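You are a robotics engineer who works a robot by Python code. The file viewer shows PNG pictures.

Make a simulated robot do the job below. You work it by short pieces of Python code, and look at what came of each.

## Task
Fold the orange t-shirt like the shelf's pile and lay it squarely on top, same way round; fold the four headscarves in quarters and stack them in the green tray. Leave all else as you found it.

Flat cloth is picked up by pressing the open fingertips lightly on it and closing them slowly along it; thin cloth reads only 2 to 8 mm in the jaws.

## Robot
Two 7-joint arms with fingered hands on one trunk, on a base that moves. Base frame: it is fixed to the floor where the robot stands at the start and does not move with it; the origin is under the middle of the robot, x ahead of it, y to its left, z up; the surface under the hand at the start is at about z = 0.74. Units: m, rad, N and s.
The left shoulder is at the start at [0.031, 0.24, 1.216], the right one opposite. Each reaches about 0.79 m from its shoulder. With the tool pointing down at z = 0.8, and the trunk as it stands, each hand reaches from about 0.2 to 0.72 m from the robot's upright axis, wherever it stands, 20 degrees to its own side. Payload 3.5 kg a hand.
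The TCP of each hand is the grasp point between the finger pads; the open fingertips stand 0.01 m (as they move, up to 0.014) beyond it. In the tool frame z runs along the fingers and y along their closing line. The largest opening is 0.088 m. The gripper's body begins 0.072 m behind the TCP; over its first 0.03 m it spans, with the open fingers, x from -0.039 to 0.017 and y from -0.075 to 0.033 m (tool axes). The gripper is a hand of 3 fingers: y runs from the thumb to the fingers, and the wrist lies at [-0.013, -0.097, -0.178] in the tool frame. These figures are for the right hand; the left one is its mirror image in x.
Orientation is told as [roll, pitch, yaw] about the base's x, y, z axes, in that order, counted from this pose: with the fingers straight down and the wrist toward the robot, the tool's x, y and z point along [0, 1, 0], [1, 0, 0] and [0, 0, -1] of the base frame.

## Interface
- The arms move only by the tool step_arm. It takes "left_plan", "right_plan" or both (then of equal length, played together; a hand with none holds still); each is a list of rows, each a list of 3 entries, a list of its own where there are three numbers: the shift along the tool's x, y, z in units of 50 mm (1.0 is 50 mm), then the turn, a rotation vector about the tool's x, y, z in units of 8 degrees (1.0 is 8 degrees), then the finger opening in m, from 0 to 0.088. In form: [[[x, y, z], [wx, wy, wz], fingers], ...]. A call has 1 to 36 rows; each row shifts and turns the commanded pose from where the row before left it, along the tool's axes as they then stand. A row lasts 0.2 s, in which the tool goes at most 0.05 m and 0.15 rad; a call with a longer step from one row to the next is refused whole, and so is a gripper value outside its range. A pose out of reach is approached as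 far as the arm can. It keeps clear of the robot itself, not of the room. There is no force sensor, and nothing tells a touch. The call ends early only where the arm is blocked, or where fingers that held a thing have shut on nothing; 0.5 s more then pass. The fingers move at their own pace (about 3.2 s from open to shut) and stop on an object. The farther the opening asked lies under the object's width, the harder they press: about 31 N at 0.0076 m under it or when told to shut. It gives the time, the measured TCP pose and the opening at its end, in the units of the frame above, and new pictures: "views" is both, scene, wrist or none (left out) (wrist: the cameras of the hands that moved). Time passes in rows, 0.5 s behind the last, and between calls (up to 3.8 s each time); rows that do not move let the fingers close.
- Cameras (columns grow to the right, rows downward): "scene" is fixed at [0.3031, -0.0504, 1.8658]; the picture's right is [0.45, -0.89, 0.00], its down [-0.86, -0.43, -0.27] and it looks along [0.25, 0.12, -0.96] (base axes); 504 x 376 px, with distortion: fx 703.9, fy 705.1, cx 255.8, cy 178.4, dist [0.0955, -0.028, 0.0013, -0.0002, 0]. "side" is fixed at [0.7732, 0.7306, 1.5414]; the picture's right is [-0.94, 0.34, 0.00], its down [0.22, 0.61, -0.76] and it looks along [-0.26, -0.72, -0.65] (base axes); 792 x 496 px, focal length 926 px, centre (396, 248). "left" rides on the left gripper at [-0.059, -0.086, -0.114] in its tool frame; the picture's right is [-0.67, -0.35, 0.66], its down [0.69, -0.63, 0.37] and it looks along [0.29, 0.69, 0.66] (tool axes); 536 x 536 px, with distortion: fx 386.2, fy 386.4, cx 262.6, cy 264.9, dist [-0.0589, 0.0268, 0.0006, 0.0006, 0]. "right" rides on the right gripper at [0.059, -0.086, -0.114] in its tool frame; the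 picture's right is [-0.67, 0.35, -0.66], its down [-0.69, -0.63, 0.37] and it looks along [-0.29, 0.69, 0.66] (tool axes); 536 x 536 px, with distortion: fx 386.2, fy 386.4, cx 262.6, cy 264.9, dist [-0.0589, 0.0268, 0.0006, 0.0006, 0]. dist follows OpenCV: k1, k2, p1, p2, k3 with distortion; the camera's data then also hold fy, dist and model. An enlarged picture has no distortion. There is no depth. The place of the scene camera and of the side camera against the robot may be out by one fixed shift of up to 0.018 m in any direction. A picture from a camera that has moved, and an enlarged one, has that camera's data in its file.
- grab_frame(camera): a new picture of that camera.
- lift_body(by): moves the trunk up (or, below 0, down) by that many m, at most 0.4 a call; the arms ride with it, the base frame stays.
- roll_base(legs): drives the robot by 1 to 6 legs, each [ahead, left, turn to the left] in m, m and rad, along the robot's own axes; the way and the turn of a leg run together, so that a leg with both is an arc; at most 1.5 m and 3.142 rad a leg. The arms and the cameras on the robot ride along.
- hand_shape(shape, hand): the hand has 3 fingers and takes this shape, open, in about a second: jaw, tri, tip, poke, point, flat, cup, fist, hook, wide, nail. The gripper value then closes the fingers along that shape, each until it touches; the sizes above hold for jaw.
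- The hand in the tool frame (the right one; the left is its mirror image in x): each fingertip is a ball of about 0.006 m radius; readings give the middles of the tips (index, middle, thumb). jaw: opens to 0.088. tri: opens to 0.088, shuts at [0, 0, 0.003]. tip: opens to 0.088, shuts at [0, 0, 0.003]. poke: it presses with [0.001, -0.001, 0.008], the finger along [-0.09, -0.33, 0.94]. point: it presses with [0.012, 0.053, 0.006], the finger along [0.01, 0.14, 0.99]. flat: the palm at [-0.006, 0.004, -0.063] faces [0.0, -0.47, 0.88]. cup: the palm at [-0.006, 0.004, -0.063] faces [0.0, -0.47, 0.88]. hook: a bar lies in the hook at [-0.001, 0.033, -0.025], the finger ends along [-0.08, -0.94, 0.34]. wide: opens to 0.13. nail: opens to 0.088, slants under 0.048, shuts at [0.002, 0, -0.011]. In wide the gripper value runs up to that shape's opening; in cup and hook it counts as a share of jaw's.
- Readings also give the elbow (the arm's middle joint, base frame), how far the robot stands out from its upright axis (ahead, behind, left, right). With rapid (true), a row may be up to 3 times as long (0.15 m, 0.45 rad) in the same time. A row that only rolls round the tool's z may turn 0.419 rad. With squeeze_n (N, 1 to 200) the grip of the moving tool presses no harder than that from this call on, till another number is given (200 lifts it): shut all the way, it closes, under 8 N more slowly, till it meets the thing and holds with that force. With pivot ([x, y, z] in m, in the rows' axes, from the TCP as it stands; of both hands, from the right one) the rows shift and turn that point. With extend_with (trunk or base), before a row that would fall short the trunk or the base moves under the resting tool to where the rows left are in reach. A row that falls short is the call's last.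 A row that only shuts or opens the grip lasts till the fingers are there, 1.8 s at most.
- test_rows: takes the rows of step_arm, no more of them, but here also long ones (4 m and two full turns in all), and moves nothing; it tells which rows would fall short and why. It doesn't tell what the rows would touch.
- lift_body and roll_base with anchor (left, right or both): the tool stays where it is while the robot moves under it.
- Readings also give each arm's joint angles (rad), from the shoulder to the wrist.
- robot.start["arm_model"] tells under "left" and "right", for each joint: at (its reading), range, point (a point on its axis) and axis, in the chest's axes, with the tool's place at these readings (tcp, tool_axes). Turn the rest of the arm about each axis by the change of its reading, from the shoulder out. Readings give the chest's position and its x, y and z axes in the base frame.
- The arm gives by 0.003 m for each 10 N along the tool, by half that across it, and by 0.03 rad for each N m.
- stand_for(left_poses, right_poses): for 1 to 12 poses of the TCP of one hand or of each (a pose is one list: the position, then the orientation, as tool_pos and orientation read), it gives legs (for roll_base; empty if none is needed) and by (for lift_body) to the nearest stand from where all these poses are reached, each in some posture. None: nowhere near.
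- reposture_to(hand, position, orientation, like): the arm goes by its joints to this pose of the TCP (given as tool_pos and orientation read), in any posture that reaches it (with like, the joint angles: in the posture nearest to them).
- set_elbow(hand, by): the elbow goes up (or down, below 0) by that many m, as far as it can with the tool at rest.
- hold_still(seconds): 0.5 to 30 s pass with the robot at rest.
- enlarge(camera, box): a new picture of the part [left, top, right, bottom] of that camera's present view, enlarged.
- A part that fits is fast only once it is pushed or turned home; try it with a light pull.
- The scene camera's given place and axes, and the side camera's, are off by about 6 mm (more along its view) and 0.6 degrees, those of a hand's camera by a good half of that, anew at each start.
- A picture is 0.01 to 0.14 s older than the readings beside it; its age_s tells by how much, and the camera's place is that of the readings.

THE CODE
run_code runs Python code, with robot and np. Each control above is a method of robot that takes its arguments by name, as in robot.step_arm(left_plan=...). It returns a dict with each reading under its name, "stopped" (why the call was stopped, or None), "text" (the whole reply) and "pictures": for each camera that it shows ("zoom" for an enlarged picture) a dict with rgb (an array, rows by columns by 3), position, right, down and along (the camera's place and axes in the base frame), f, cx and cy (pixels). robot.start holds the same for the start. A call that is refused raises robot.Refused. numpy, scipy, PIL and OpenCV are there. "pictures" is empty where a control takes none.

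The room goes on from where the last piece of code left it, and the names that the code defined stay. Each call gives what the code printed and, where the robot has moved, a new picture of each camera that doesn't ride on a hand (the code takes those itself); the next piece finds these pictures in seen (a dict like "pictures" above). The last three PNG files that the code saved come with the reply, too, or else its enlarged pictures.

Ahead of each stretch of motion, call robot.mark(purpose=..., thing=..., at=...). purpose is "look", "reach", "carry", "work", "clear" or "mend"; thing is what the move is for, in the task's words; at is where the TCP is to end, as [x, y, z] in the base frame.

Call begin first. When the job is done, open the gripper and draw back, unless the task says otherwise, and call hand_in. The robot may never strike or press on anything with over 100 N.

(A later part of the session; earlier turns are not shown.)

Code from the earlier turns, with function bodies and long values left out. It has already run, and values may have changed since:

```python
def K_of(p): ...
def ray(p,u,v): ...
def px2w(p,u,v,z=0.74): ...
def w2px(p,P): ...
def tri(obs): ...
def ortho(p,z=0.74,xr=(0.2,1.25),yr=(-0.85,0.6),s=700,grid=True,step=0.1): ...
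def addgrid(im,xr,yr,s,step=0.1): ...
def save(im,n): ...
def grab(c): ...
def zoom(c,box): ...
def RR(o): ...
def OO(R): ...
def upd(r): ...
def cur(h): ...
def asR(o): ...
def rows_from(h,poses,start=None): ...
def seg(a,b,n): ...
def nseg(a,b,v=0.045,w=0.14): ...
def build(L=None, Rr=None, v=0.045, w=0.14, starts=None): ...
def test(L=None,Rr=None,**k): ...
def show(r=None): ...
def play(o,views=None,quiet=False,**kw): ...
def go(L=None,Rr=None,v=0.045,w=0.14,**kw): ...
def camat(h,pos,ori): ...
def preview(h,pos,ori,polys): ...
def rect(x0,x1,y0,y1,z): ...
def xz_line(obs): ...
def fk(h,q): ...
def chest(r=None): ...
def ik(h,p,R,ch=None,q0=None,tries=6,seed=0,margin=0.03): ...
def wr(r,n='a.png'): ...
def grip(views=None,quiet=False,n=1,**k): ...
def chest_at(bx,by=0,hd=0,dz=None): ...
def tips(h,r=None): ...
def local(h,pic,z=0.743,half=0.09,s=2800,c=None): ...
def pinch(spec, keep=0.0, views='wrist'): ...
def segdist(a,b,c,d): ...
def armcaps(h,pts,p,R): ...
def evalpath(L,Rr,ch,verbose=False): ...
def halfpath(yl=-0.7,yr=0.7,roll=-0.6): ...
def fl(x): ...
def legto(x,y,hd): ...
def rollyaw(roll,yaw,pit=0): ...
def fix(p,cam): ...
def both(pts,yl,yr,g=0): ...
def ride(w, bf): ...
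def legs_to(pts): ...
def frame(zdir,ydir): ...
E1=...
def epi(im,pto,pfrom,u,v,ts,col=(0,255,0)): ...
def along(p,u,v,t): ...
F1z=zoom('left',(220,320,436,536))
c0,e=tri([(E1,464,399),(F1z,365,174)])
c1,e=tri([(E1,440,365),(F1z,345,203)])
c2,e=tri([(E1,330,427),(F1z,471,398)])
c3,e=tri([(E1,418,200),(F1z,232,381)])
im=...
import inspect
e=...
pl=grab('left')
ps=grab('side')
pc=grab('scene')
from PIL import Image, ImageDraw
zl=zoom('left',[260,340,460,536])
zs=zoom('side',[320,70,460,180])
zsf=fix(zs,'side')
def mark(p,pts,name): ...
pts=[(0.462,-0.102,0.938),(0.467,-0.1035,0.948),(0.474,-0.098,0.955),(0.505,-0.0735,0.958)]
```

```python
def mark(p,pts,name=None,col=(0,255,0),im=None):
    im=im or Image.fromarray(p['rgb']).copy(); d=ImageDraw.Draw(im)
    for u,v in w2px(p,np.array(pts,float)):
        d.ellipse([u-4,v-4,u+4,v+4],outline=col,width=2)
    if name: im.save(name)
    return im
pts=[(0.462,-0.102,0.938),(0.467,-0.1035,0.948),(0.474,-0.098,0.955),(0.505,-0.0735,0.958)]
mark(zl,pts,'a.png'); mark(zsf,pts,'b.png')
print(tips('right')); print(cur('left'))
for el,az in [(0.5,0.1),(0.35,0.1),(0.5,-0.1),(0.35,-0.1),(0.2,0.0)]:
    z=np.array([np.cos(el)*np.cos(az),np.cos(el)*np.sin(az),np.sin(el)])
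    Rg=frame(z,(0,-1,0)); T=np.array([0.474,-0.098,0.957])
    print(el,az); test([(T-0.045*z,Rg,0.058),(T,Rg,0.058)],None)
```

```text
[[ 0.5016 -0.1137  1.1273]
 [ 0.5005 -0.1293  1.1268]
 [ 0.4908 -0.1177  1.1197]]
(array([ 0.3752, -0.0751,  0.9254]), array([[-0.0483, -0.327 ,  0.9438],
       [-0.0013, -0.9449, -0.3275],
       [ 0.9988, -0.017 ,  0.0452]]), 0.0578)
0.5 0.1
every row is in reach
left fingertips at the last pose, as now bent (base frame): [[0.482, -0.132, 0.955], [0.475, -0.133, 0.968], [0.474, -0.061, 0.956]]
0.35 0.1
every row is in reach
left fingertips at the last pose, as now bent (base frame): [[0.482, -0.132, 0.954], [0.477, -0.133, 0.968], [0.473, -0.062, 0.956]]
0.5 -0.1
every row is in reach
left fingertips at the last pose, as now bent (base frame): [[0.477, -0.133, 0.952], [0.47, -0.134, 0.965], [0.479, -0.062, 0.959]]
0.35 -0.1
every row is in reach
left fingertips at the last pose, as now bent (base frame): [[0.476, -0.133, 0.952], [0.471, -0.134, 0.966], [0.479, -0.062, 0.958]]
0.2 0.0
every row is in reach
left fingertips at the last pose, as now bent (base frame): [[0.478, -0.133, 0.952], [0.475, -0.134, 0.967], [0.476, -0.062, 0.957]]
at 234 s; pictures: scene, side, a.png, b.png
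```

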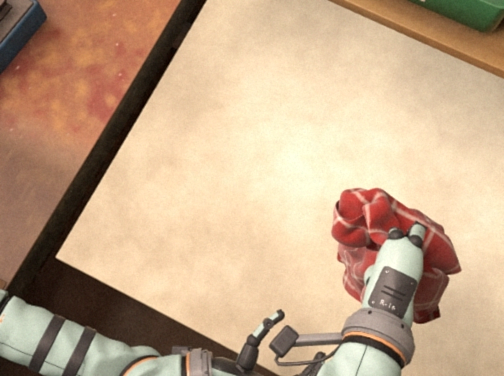

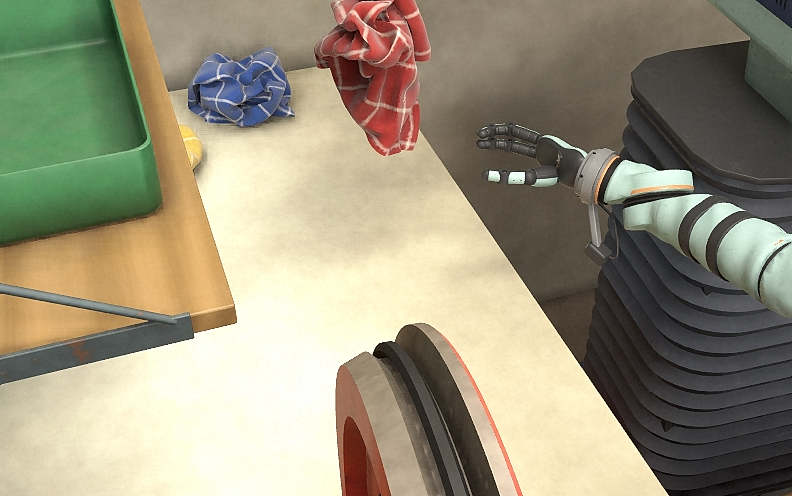

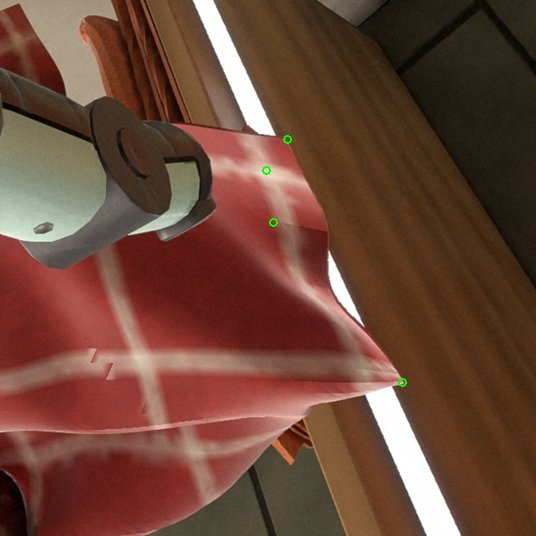

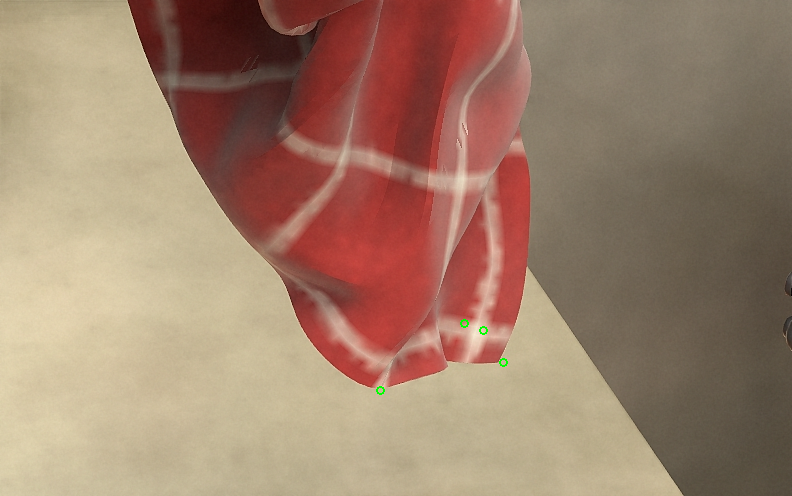

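```python
el,az=0.45,0.1
z=np.array([np.cos(el)*np.cos(az),np.cos(el)*np.sin(az),np.sin(el)])
Rg=frame(z,(0,-1,0)); T=np.array([0.475,-0.099,0.958])
robot.mark(purpose='reach',thing='corner of the red headscarf',at=T.tolist())
r=go([(T-0.045*z,Rg,0.058),(T,Rg,0.052,0.025)],None,views='wrist')
zl=zoom('left',[160,220,460,520]); zs=zoom('side',[320,70,500,200])
save(zl['rgb'],'a.png'); save(zs['rgb'],'b.png')
```

```text
t 236.8 stopped None base [-0.062, -0.0765, -0.106] chest [-0.0524, -0.0768, 1.172] travel [-0.248, 0.206]
  left [0.4755, -0.098, 0.9568] [2.023, -0.038, -1.492] w 0.0519 elb [0.213, 0.248, 0.958] q [0.726, 0.553, -1.199, 1.688, -1.199, -1.045, 0.616]
  right [0.4986, -0.1198, 1.1285] [-0.005, -0.602, 0.004] w 0.0 elb [0.255, -0.363, 1.062] q [1.21, 0.333, -0.677, 1.916, 0.702, -2.03, 1.609]
at 237 s; pictures: scene, side, a.png, b.png
```

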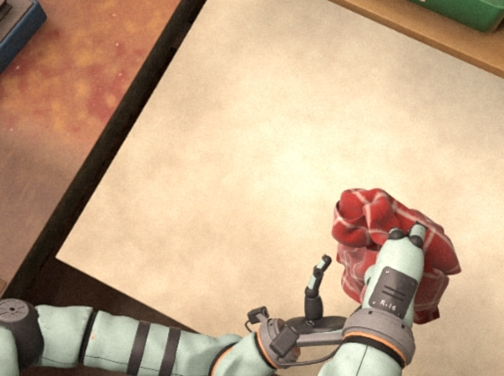

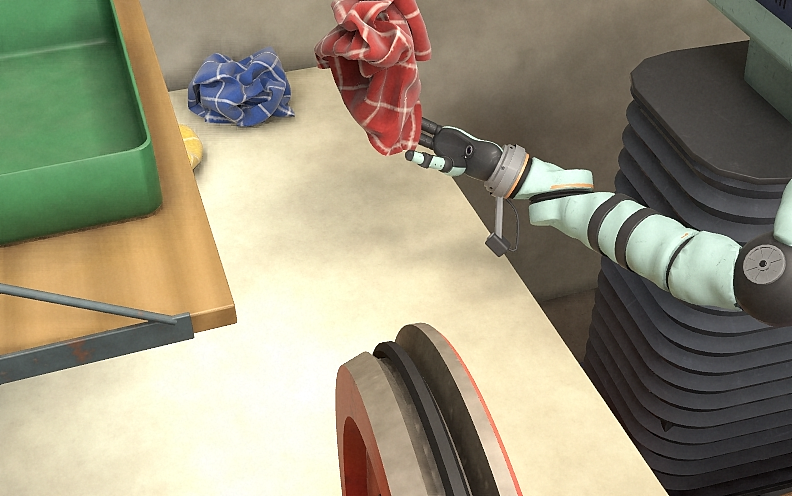

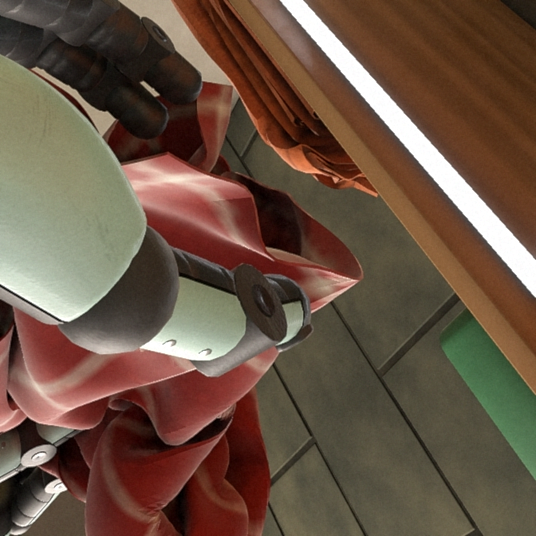

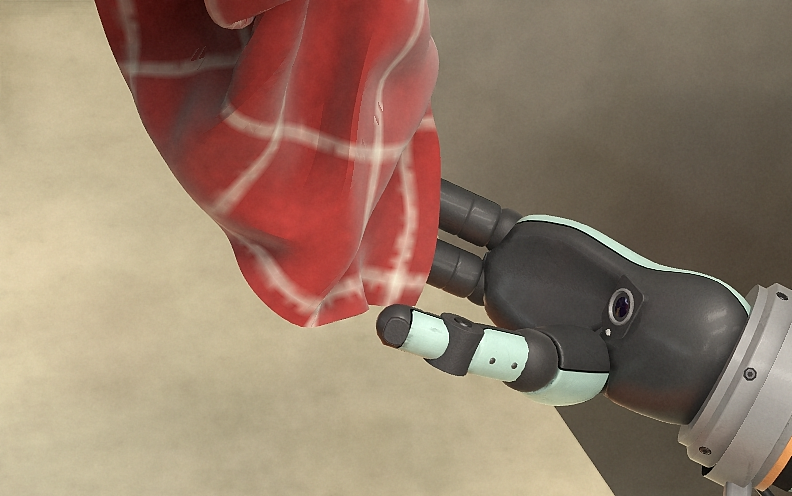

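```python
r=grip(left=0.0,n=2,views='wrist')
def ttips(h):
    p,R,g=cur(h); return np.round((tips(h)-p)@R,4)
print(ttips('left')); print(ttips('right'))
zl=zoom('left',[160,220,460,520]); zs=zoom('side',[320,70,500,200])
save(zl['rgb'],'a.png'); save(zs['rgb'],'b.png')
```

```text
t 240.0 stopped None base [-0.062, -0.0765, -0.106] chest [-0.0524, -0.0767, 1.172] travel [-0.248, 0.206]
  left [0.4755, -0.098, 0.9569] [2.023, -0.038, -1.492] w 0.0 elb [0.213, 0.248, 0.958] q [0.726, 0.553, -1.199, 1.688, -1.199, -1.045, 0.616]
  right [0.4985, -0.1197, 1.1285] [-0.005, -0.602, 0.004] w 0.0 elb [0.255, -0.363, 1.062] q [1.21, 0.333, -0.677, 1.916, 0.702, -2.03, 1.609]
[[-0.0058  0.0019  0.0026]
 [ 0.0089 -0.0019  0.0032]
 [-0.0001 -0.0027  0.0031]]
[[ 0.0058  0.0017  0.0026]
 [-0.0098  0.0005  0.0025]
 [ 0.0019 -0.0115  0.0028]]
at 241 s; pictures: scene, side, a.png, b.png
```

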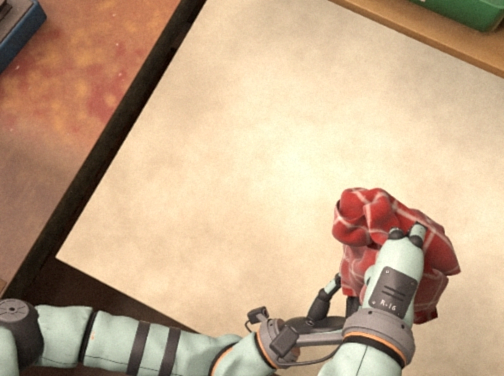

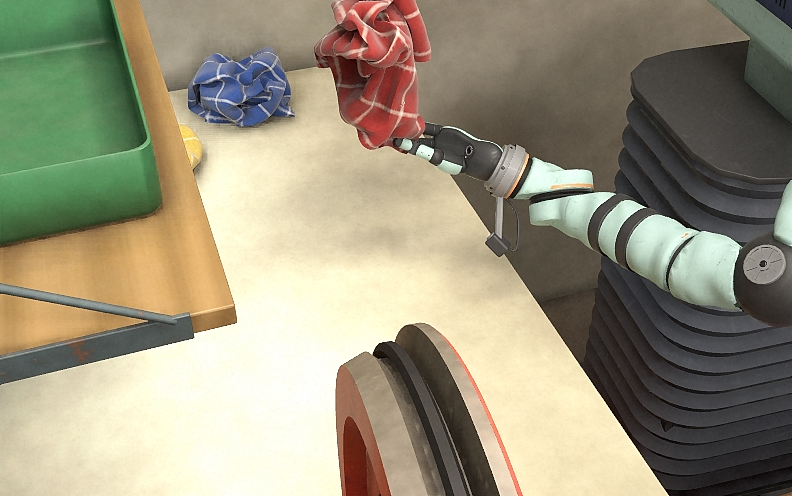

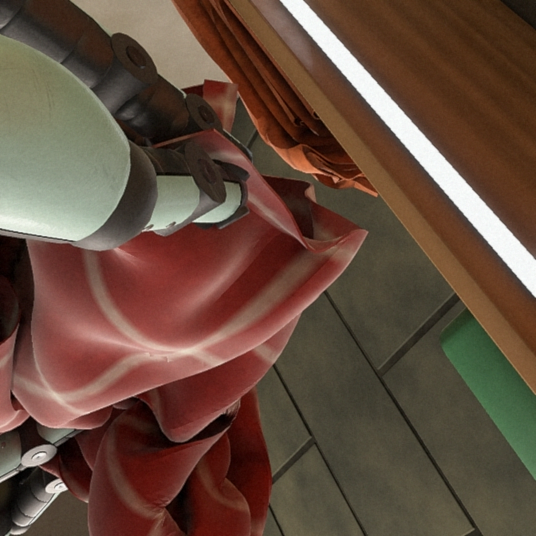

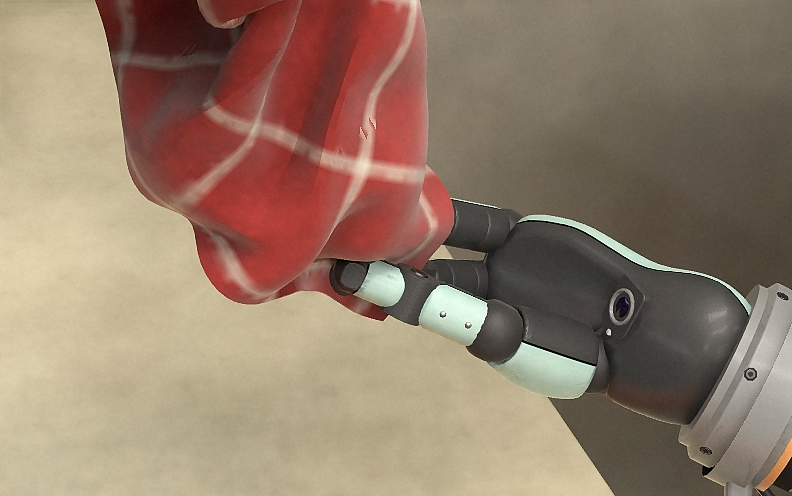

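```python
Lo=asR((0,-1.2,-0.7))
pr_,Rr_,_=cur('right')
L=[((0.47,0.0,0.985),frame((1,-0.2,0.15),(0,-1,0.9)),0.0),((0.47,0.045,1.06),Lo,0.0)]
Rr=[((0.50,-0.13,1.10),Rr_,0.0),((0.50,-0.14,1.06),Rr_,0.0)]
test(L,Rr)
robot.mark(purpose='work',thing='red headscarf: open it out by its corner',at=[0.47,0.045,1.06])
r=go(L,Rr,v=0.035,views='wrist')
print(ttips('left'))
save(r['pictures']['left']['rgb'],'a.png'); save(r['pictures']['right']['rgb'],'b.png')
```

```text
every row is in reach
left fingertips at the last pose, as now bent (base frame): [[0.469, 0.037, 1.061], [0.477, 0.05, 1.057], [0.471, 0.043, 1.056]]
right fingertips at the last pose, as now bent (base frame): [[0.504, -0.134, 1.059], [0.502, -0.15, 1.058], [0.493, -0.138, 1.052]]
t 244.2 stopped None base [-0.062, -0.0765, -0.106] chest [-0.0527, -0.0759, 1.1718] travel [-0.248, 0.206]
  left [0.4699, 0.0441, 1.0599] [-0.023, -1.197, -0.679] w 0.0 elb [0.16, 0.413, 1.096] q [0.625, 1.288, -0.85, 2.145, -1.101, -0.661, 2.618]
  right [0.5003, -0.1378, 1.0607] [-0.004, -0.602, 0.004] w 0.0 elb [0.232, -0.397, 1.032] q [1.079, 0.424, -0.785, 1.948, 0.553, -1.85, 1.625]
[[-0.0061  0.0037  0.0038]
 [ 0.0091 -0.0009  0.004 ]
 [ 0.0001 -0.0014  0.0017]]
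at 245 s; pictures: scene, side, a.png, b.png
```

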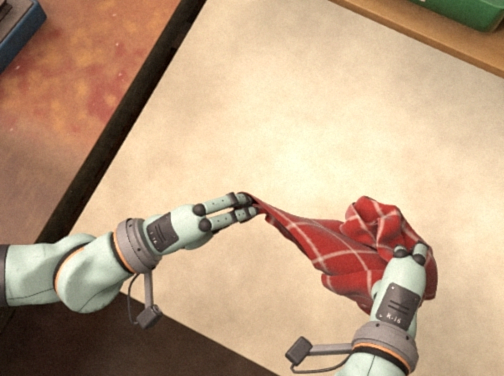

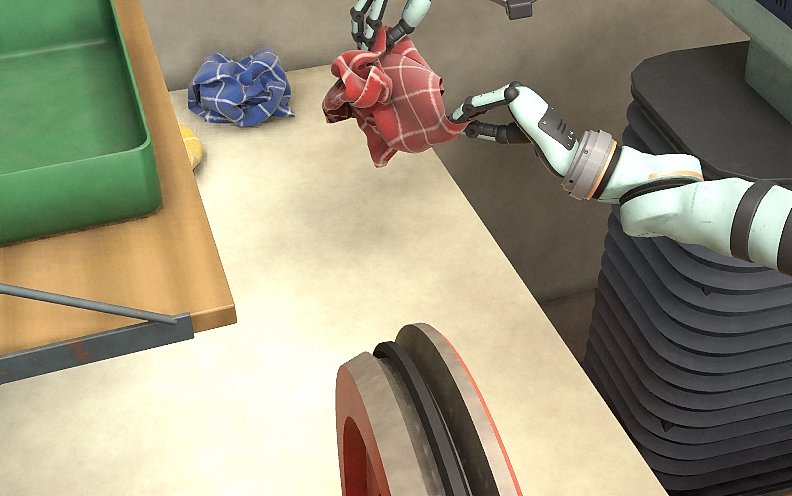

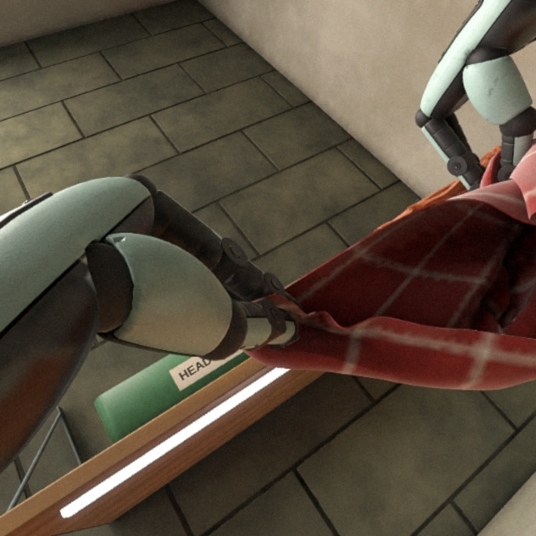

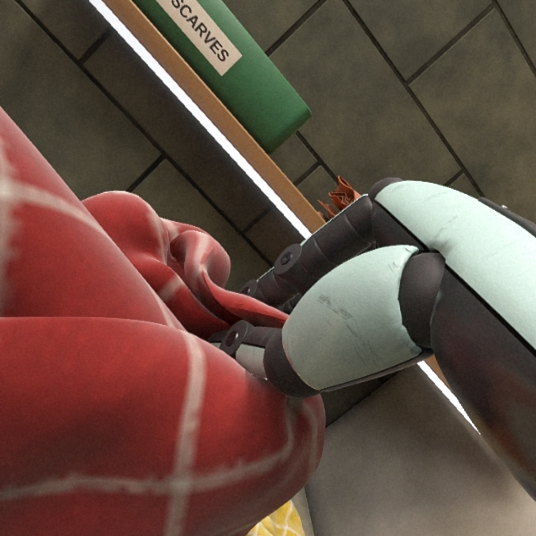

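```python
pl_,Rl_,_=cur('left'); pr_,Rr_,_=cur('right')
L=[((0.47,0.04,1.12),Lo,0.0),((0.46,0.0,1.38),Lo,0.0)]
Rr=[((0.47,-0.17,1.09),Rr_,0.058),((0.40,-0.23,1.0),asR((0,-0.85,0.6)),0.058)]
test(L,Rr)
robot.mark(purpose='work',thing='red headscarf: hang it by one corner',at=[0.46,0.0,1.38])
grip(right=0.045,quiet=True)
r=go(L,Rr,v=0.04,views='wrist')
print(ttips('left'))
save(r['pictures']['left']['rgb'],'a.png'); save(r['pictures']['right']['rgb'],'b.png')
```

```text
every row is in reach
left fingertips at the last pose, as now bent (base frame): [[0.457, -0.009, 1.382], [0.466, 0.004, 1.378], [0.459, -0.002, 1.379]]
right fingertips at the last pose, as now bent (base frame): [[0.401, -0.225, 0.999], [0.407, -0.239, 0.997], [0.395, -0.231, 0.99]]
t 248.5 stopped None base [-0.062, -0.0765, -0.106] chest [-0.0532, -0.0766, 1.1723] travel [-0.248, 0.206]
  left [0.4594, -0.0011, 1.3804] [0.002, -1.204, -0.705] w 0.0 elb [0.185, 0.388, 1.29] q [1.749, 1.531, -1.073, 2.157, 0.391, -0.562, 1.855]
  right [0.4008, -0.2308, 0.9996] [0.002, -0.854, 0.6] w 0.0597 elb [0.06, -0.575, 1.034] q [0.503, 1.073, -0.679, 2.264, 0.007, -0.461, 1.286]
[[-0.0061  0.0037  0.0038]
 [ 0.0084 -0.0023  0.0041]
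 [ 0.0001 -0.0014  0.0017]]
at 249 s; pictures: scene, side, a.png, b.png
```

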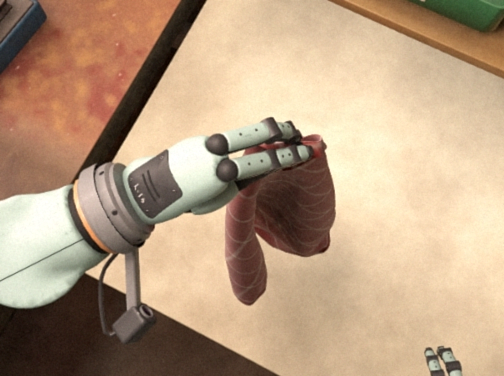

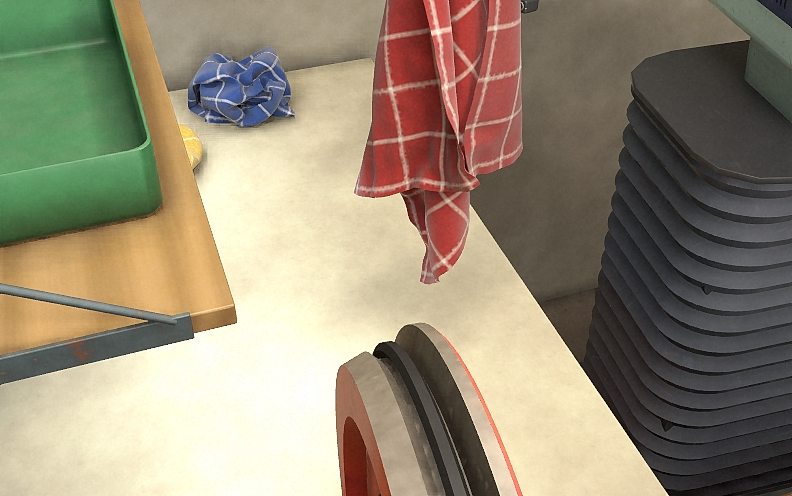

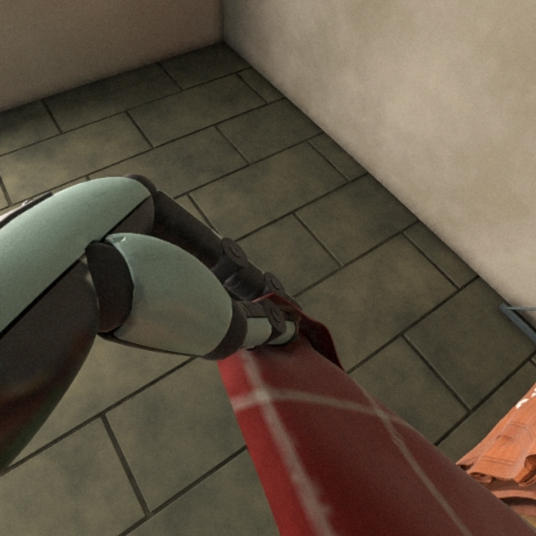

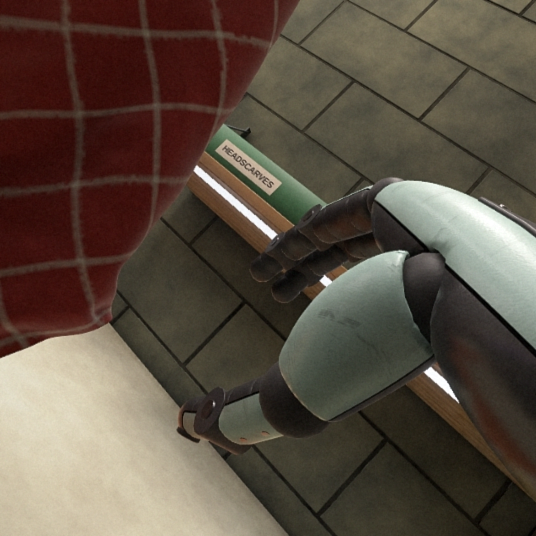

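```python
show()
zs=zoom('side',[300,0,600,300]); zc=zoom('scene',[200,110,380,320]); pr=grab('right')
save(zs['rgb'],'a.png'); save(zc['rgb'],'b.png'); save(pr['rgb'],'c.png')
print(zs['rgb'].shape, zc['rgb'].shape)
```

```text
t 248.5 stopped None base [-0.062, -0.0765, -0.106] chest [-0.0532, -0.0766, 1.1723] travel [-0.248, 0.206]
  left [0.4594, -0.0011, 1.3804] [0.002, -1.204, -0.705] w 0.0 elb [0.185, 0.388, 1.29] q [1.749, 1.531, -1.073, 2.157, 0.391, -0.562, 1.855]
  right [0.4008, -0.2308, 0.9996] [0.002, -0.854, 0.6] w 0.0597 elb [0.06, -0.575, 1.034] q [0.503, 1.073, -0.679, 2.264, 0.007, -0.461, 1.286]
(496, 792, 3) (376, 504, 3)
at 254 s; pictures: a.png, b.png, c.png
```

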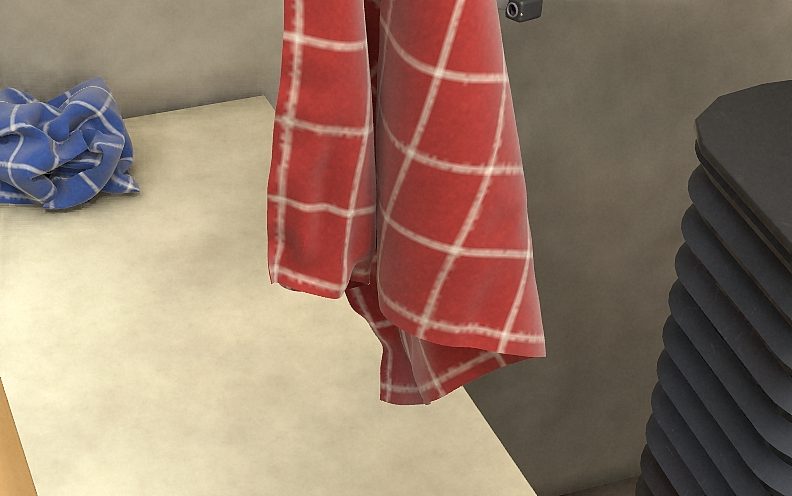

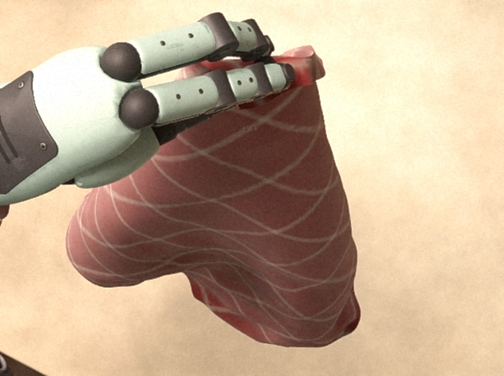

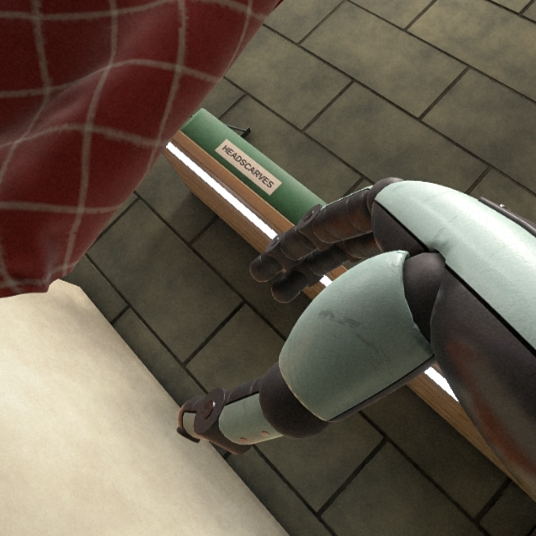

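```python
ps=grab('side'); pc=grab('scene'); pl=grab('left')
save(ps['rgb'],'a.png'); save(pc['rgb'],'b.png'); save(pl['rgb'],'c.png')
```

```text
at 256 s; pictures: a.png, b.png, c.png
```

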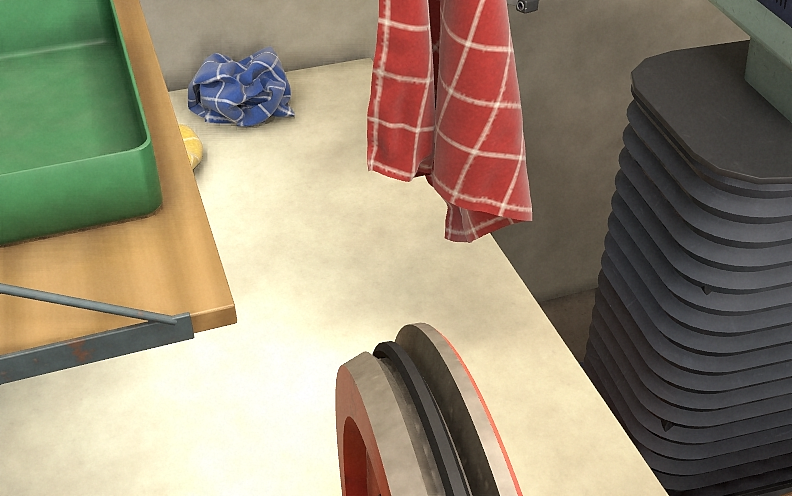

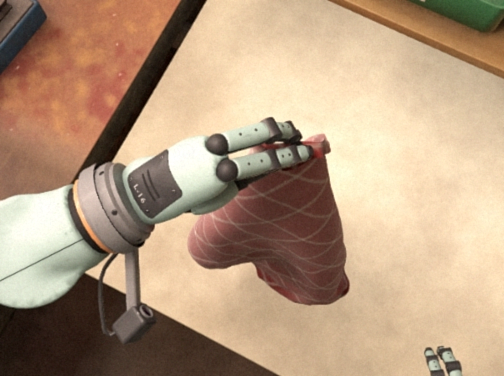

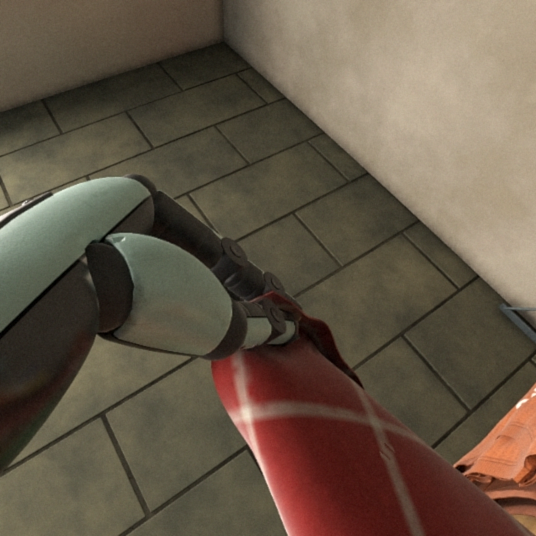

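```python
zs=zoom('side',[350,100,560,250]); zc=zoom('scene',[270,110,370,185])
save(zs['rgb'],'a.png'); save(zc['rgb'],'b.png')
psf=fix(ps,'side'); pcf=fix(pc,'scene')
im=Image.fromarray(pc['rgb']).resize((1008,752))
d=ImageDraw.Draw(im)
for (u,v),col in [((368,170),(0,255,0)),((532,221),(0,0,255)),((446,238),(255,255,0))]:
    for t in np.arange(0.7,1.2,0.02):
        P=along(psf,u,v,t) if True else None
        uv=w2px(pcf,np.array([P]))[0]*2
        d.ellipse([uv[0]-2,uv[1]-2,uv[0]+2,uv[1]+2],fill=col)
        if abs(t*10-round(t*10))<0.01: d.text((uv[0]+3,uv[1]),'%.1f'%t,fill=col); print((u,v),round(t,2),np.round(P,3))
im.save('c.png')
```

```text
(368, 170) 0.7 [0.608 0.181 1.135]
(368, 170) 0.8 [0.583 0.103 1.077]
(368, 170) 0.9 [0.558 0.025 1.019]
(368, 170) 1.0 [ 0.534 -0.052  0.961]
(368, 170) 1.1 [ 0.509 -0.13   0.903]
(532, 221) 0.7 [0.502 0.249 1.109]
(532, 221) 0.8 [0.462 0.181 1.047]
(532, 221) 0.9 [0.422 0.114 0.985]
(532, 221) 1.0 [0.383 0.046 0.924]
(532, 221) 1.1 [ 0.343 -0.022  0.862]
(446, 238) 0.7 [0.563 0.23  1.095]
(446, 238) 0.8 [0.532 0.16  1.031]
(446, 238) 0.9 [0.501 0.089 0.967]
(446, 238) 1.0 [0.47  0.019 0.904]
(446, 238) 1.1 [ 0.439 -0.051  0.84 ]
at 256 s; pictures: a.png, b.png, c.png
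```

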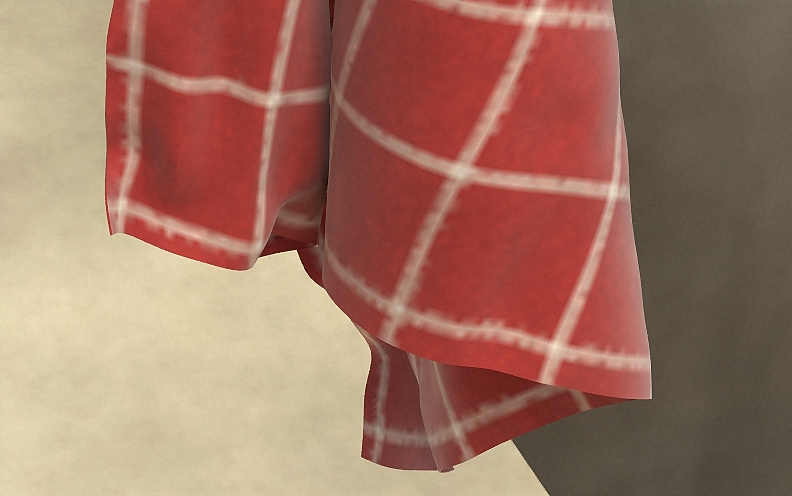

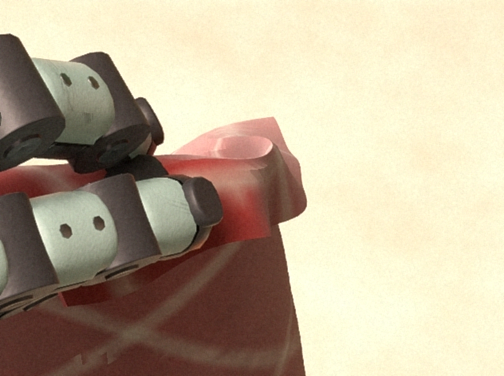

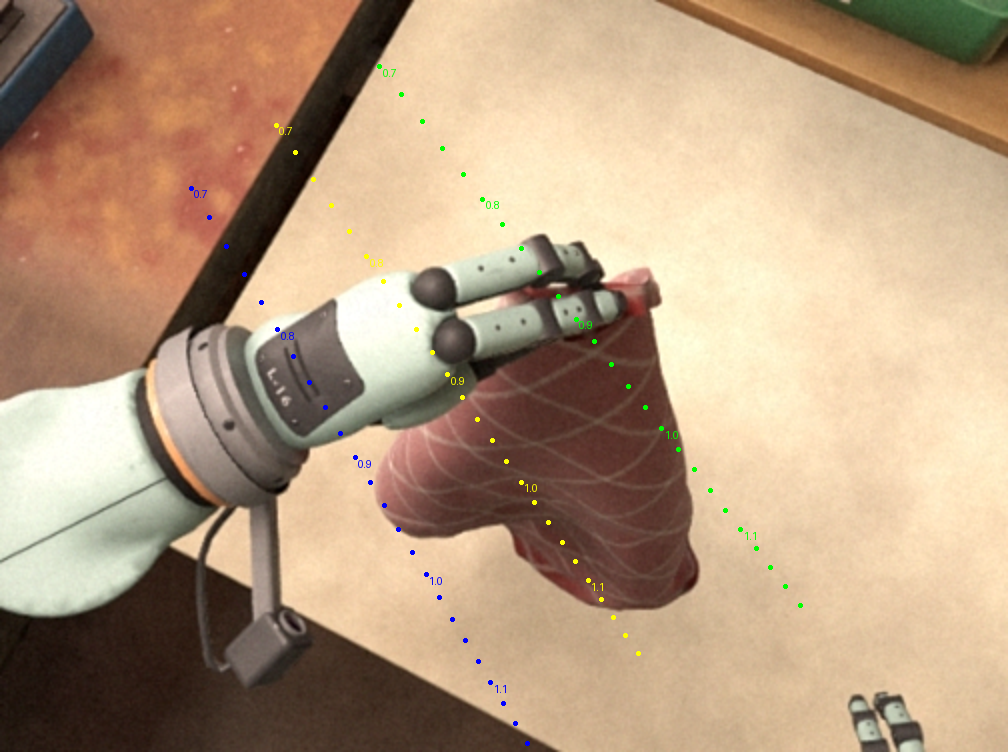

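```python
for yaw in (-1.3,-1.5,-1.7):
    L=[((0.48,0.06,1.38),asR((0,-1.1,yaw)),0.0)]
    print(yaw); test(L,None)
    try: evalpath(L,None,chest(),True)
    except Exception as e: print('ev',e)
```

```text
-1.3
every row is in reach
left fingertips at the last pose, as now bent (base frame): [[0.475, 0.053, 1.381], [0.489, 0.059, 1.377], [0.479, 0.058, 1.379]]
ev 'NoneType' object is not iterable
-1.5
every row is in reach
left fingertips at the last pose, as now bent (base frame): [[0.474, 0.054, 1.381], [0.489, 0.058, 1.377], [0.479, 0.058, 1.379]]
ev 'NoneType' object is not iterable
-1.7
every row is in reach
left fingertips at the last pose, as now bent (base frame): [[0.473, 0.055, 1.382], [0.488, 0.056, 1.377], [0.479, 0.058, 1.379]]
ev 'NoneType' object is not iterable
at 256 s; pictures: scene, side
```

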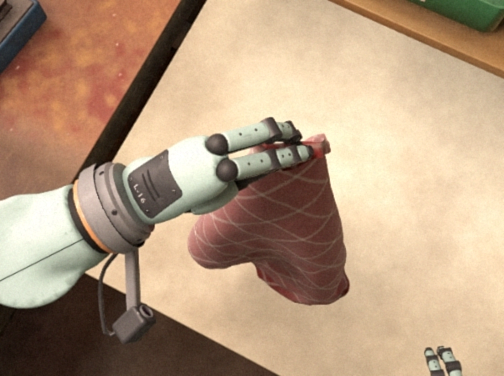

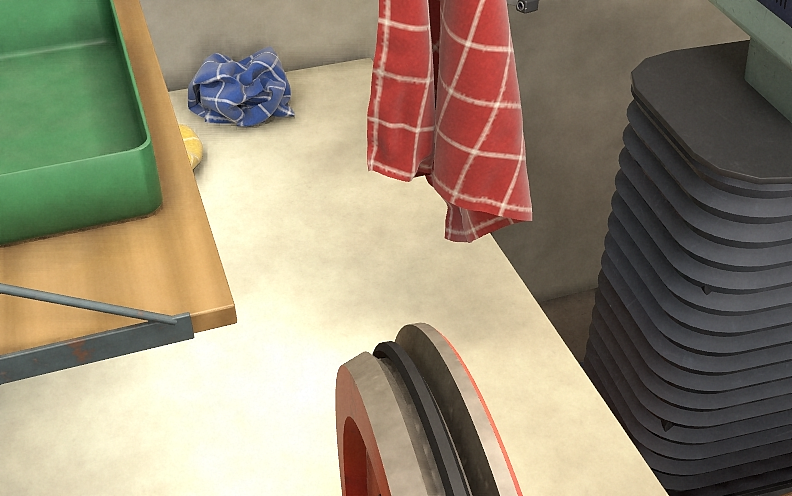

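```python
L=[((0.45,0.05,1.38),asR((0,-1.1,-1.65)),0.0)]
robot.mark(purpose='work',thing='red headscarf: present its next corner to the right hand',at=[0.45,0.05,1.38])
r=go(L,None,v=0.02,w=0.10)
print(ttips('left'))
```

```text
t 258.6 stopped None base [-0.062, -0.0765, -0.106] chest [-0.053, -0.0769, 1.1723] travel [-0.248, 0.206]
  left [0.4501, 0.0503, 1.3802] [-0.009, -1.098, -1.644] w 0.0 elb [0.23, 0.358, 1.273] q [1.686, 1.349, -1.103, 1.34, -0.155, 1.3, 1.524]
  right [0.4001, -0.2306, 0.9995] [0.003, -0.853, 0.598] w 0.0597 elb [0.059, -0.575, 1.034] q [0.501, 1.073, -0.677, 2.267, 0.007, -0.466, 1.286]
[[-0.0056  0.0018  0.0035]
 [ 0.009  -0.0016  0.0041]
 [ 0.0001 -0.0014  0.0017]]
at 259 s; pictures: scene, side
```

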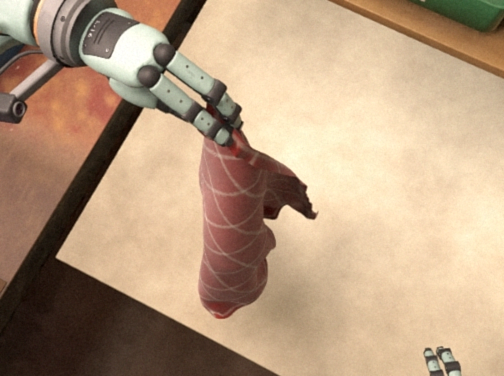

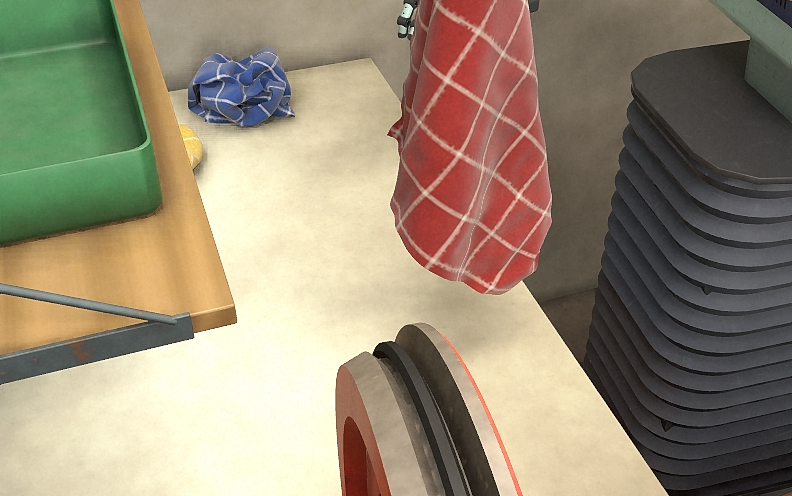

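```python
ps=grab('side'); pc=grab('scene'); pr=grab('right')
save(ps['rgb'],'a.png'); save(pc['rgb'],'b.png'); save(pr['rgb'],'c.png')
```

```text
at 261 s; pictures: a.png, b.png, c.png
```

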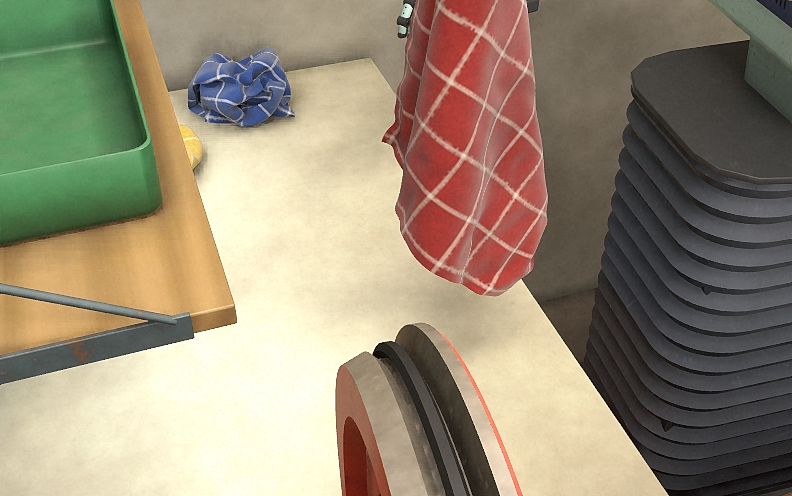

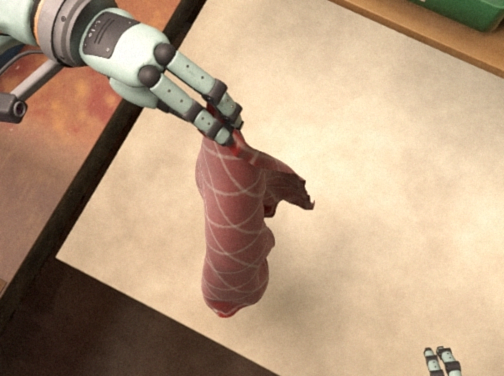

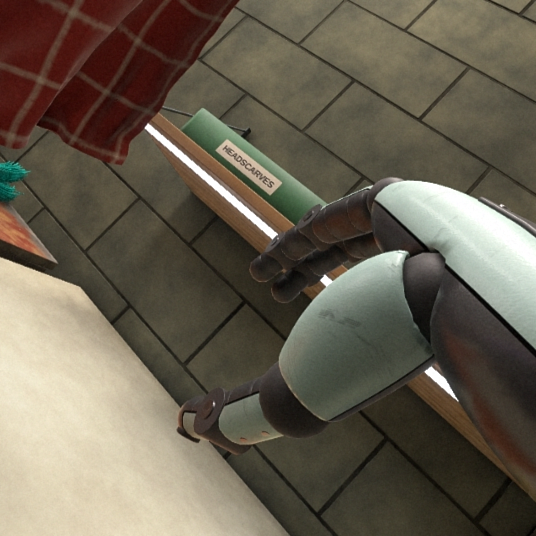

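```python
zr=zoom('right',[20,40,200,220]); zc=zoom('scene',[250,150,350,225]); zt=zoom('right',[0,130,110,240]); zs=zoom('side',[350,90,450,170])
save(zr['rgb'],'a.png'); save(zc['rgb'],'b.png'); save(np.hstack([np.array(Image.fromarray(zt['rgb']).resize((496,496))),zs['rgb']]),'c.png')
```

```text
at 261 s; pictures: a.png, b.png, c.png
```

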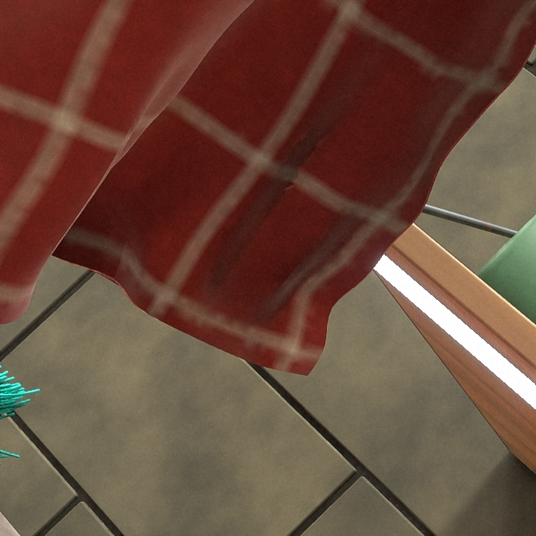

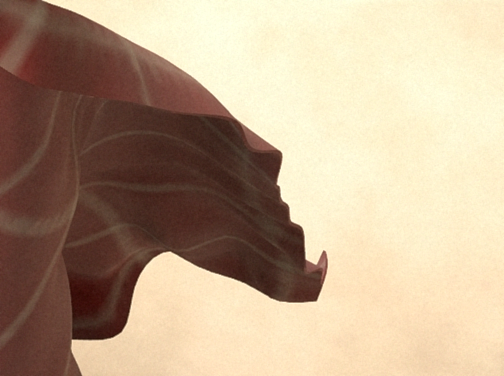

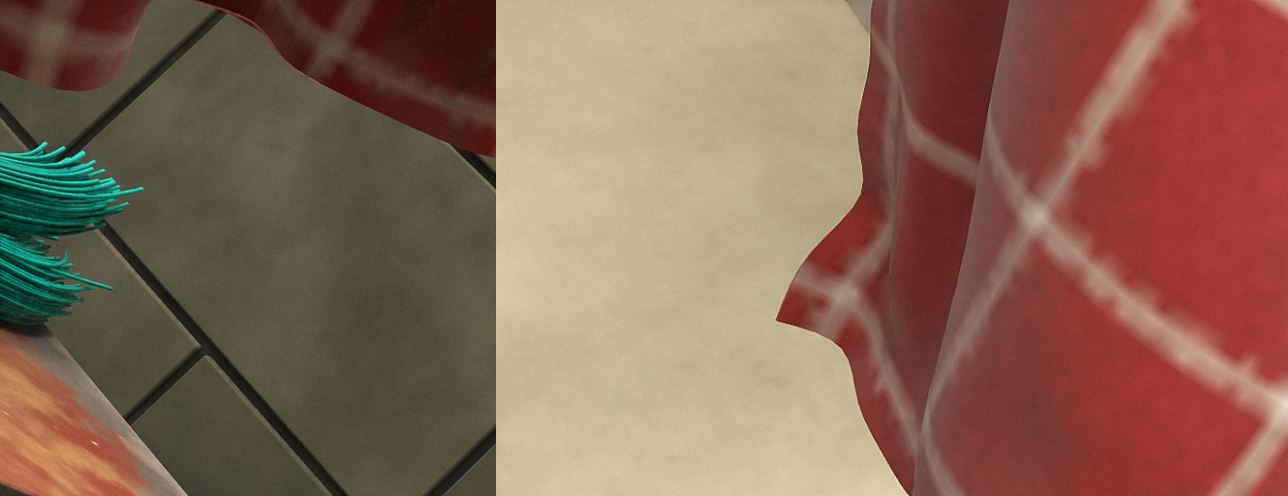

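```python
zsf=fix(zs,'side'); zcf=fix(zc,'scene')
print('tip',tri([(zr,308,375),(zsf,281,320),(zcf,325,251)]))
print('tip rs',tri([(zr,308,375),(zsf,281,320)]),'rc',tri([(zr,308,375),(zcf,325,251)]))
print('cross',tri([(zr,291,351),(zsf,349,294)]))
print('hem line2',tri([(zr,152,315),(zcf,172,251)]))
print('hem bend',tri([(zr,250,362),(zcf,317,301)]),tri([(zr,250,362),(zcf,275,301)]))
print('edge 2',tri([(zr,395,222),(zsf,405,125)]))
im=Image.fromarray(zc['rgb']).copy()
for (u,v),col in [((308,375),(0,255,0)),((250,362),(0,0,255)),((152,315),(255,255,0)),((330,310),(0,255,255)),((410,228),(255,0,255))]:
    d=ImageDraw.Draw(im)
    for t in np.arange(0.2,0.4,0.005):
        uv=w2px(zcf,np.array([along(zr,u,v,t)]))[0]; d.ellipse([uv[0]-1.5,uv[1]-1.5,uv[0]+1.5,uv[1]+1.5],fill=col)
im.save('a.png')
```

```text
tip (array([ 0.5256, -0.0226,  1.0156]), array([0.0057, 0.0026, 0.0042]))
tip rs (array([ 0.5289, -0.0146,  1.0179]), array([0.0025, 0.0025])) rc (array([ 0.5234, -0.0232,  1.0169]), array([0.0047, 0.0047]))
cross (array([ 0.5166, -0.0155,  1.0194]), array([0.0028, 0.0028]))
hem line2 (array([0.5082, 0.0136, 0.998 ]), array([0.0078, 0.0078]))
hem bend (array([ 0.5099, -0.0237,  1.0084]), array([0.009, 0.009])) (array([ 0.5089, -0.0178,  1.0076]), array([0.0041, 0.0041]))
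edge 2 (array([0.5172, 0.0001, 1.0663]), array([0.0035, 0.0035]))
at 261 s; pictures: a.png
```

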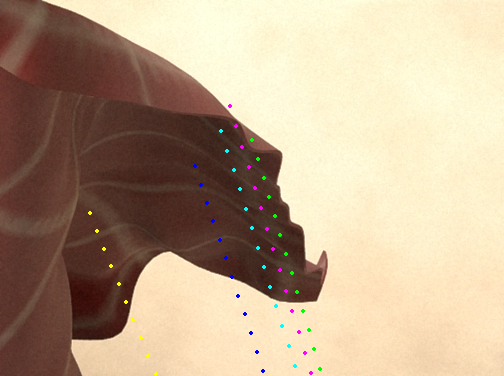

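```python
T=np.array([0.513,-0.002,1.023])
for el,az in [(0.45,1.4),(0.6,1.4),(0.3,1.4),(0.45,1.2)]:
    z=np.array([np.cos(el)*np.cos(az),np.cos(el)*np.sin(az),np.sin(el)])
    Rg=frame(z,(1,0,0))
    W=[(T-0.07*z,Rg,0.06)]
    print(el,az); test(None,W+[(T,Rg,0.058)])
    try: print(evalpath([(cur('left')[0],cur('left')[1],0)],W+[(T,Rg,0.058)],chest(),True))
    except Exception as e: print('ev',e)
```

```text
0.45 1.4
every row is in reach
right fingertips at the last pose, as now bent (base frame): [[0.548, -0.005, 1.027], [0.548, 0.0, 1.014], [0.477, 0.006, 1.027]]
(np.float64(0.0), np.float64(0.0), np.float64(0.358)) [0.23 0.36 1.27] [ 0.15 -0.38  0.93] [ 1.68  1.35 -1.1   1.34 -0.16  1.3   1.52] [ 0.69  0.28 -0.75  1.34  0.49  0.36  1.83]
[(np.float64(0.0), np.float64(0.0), np.float64(0.358))]
0.6 1.4
every row is in reach
right fingertips at the last pose, as now bent (base frame): [[0.548, -0.005, 1.027], [0.547, 0.002, 1.015], [0.477, 0.005, 1.028]]
(np.float64(0.0), np.float64(0.0), np.float64(0.365)) [0.23 0.36 1.27] [ 0.16 -0.36  0.93] [ 1.68  1.35 -1.1   1.34 -0.16  1.3   1.52] [ 0.71  0.21 -0.79  1.19  0.44  0.59  1.85]
[(np.float64(0.0), np.float64(0.0), np.float64(0.365))]
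0.3 1.4
every row is in reach
right fingertips at the last pose, as now bent (base frame): [[0.548, -0.005, 1.027], [0.547, -0.001, 1.014], [0.477, 0.007, 1.026]]
(np.float64(0.0), np.float64(0.0), np.float64(0.349)) [0.23 0.36 1.27] [ 0.15 -0.4   0.94] [ 1.68  1.35 -1.1   1.34 -0.16  1.3   1.52] [ 0.69  0.34 -0.72  1.47  0.54  0.13  1.82]
[(np.float64(0.0), np.float64(0.0), np.float64(0.349))]
0.45 1.2
every row is in reach
right fingertips at the last pose, as now bent (base frame): [[0.546, -0.011, 1.024], [0.546, -0.005, 1.011], [0.479, 0.011, 1.03]]
(np.float64(0.0), np.float64(0.0), np.float64(0.355)) [0.23 0.36 1.27] [ 0.09 -0.32  0.89] [ 1.68  1.35 -1.1   1.34 -0.16  1.3   1.52] [ 0.47  0.05 -0.51  1.5   0.34  0.09  1.81]
[(np.float64(0.0), np.float64(0.0), np.float64(0.355))]
at 261 s; pictures: scene, side
```

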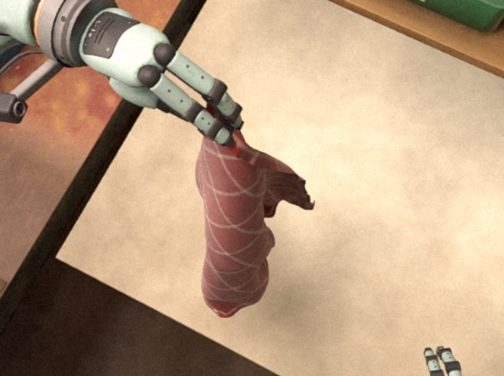

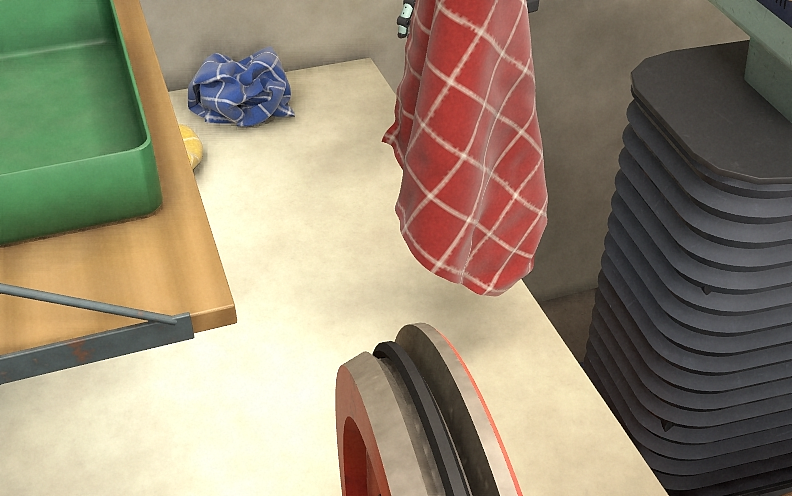

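```python
el,az=0.35,1.4
z=np.array([np.cos(el)*np.cos(az),np.cos(el)*np.sin(az),np.sin(el)])
Rg=frame(z,(1,0,0))
robot.mark(purpose='reach',thing='second corner of the red headscarf',at=T.tolist())
r=go(None,[(T-0.065*z,Rg,0.06)],views='wrist')
zr=zoom('right',[20,140,320,440]); zc=zoom('scene',[250,150,380,250]); zs=zoom('side',[330,60,490,180])
save(zr['rgb'],'a.png'); save(zc['rgb'],'b.png'); save(zs['rgb'],'c.png')
```

```text
t 264.5 stopped None base [-0.062, -0.0765, -0.106] chest [-0.0525, -0.0762, 1.1723] travel [-0.248, 0.206]
  left [0.4503, 0.0509, 1.3802] [-0.009, -1.1, -1.642] w 0.0 elb [0.23, 0.359, 1.273] q [1.686, 1.351, -1.101, 1.342, -0.154, 1.295, 1.524]
  right [0.5021, -0.0614, 1.001] [1.916, 0.056, -0.145] w 0.0612 elb [0.153, -0.39, 0.939] q [0.702, 0.321, -0.738, 1.44, 0.585, 0.192, 1.773]
at 265 s; pictures: scene, side, a.png, b.png, c.png
```

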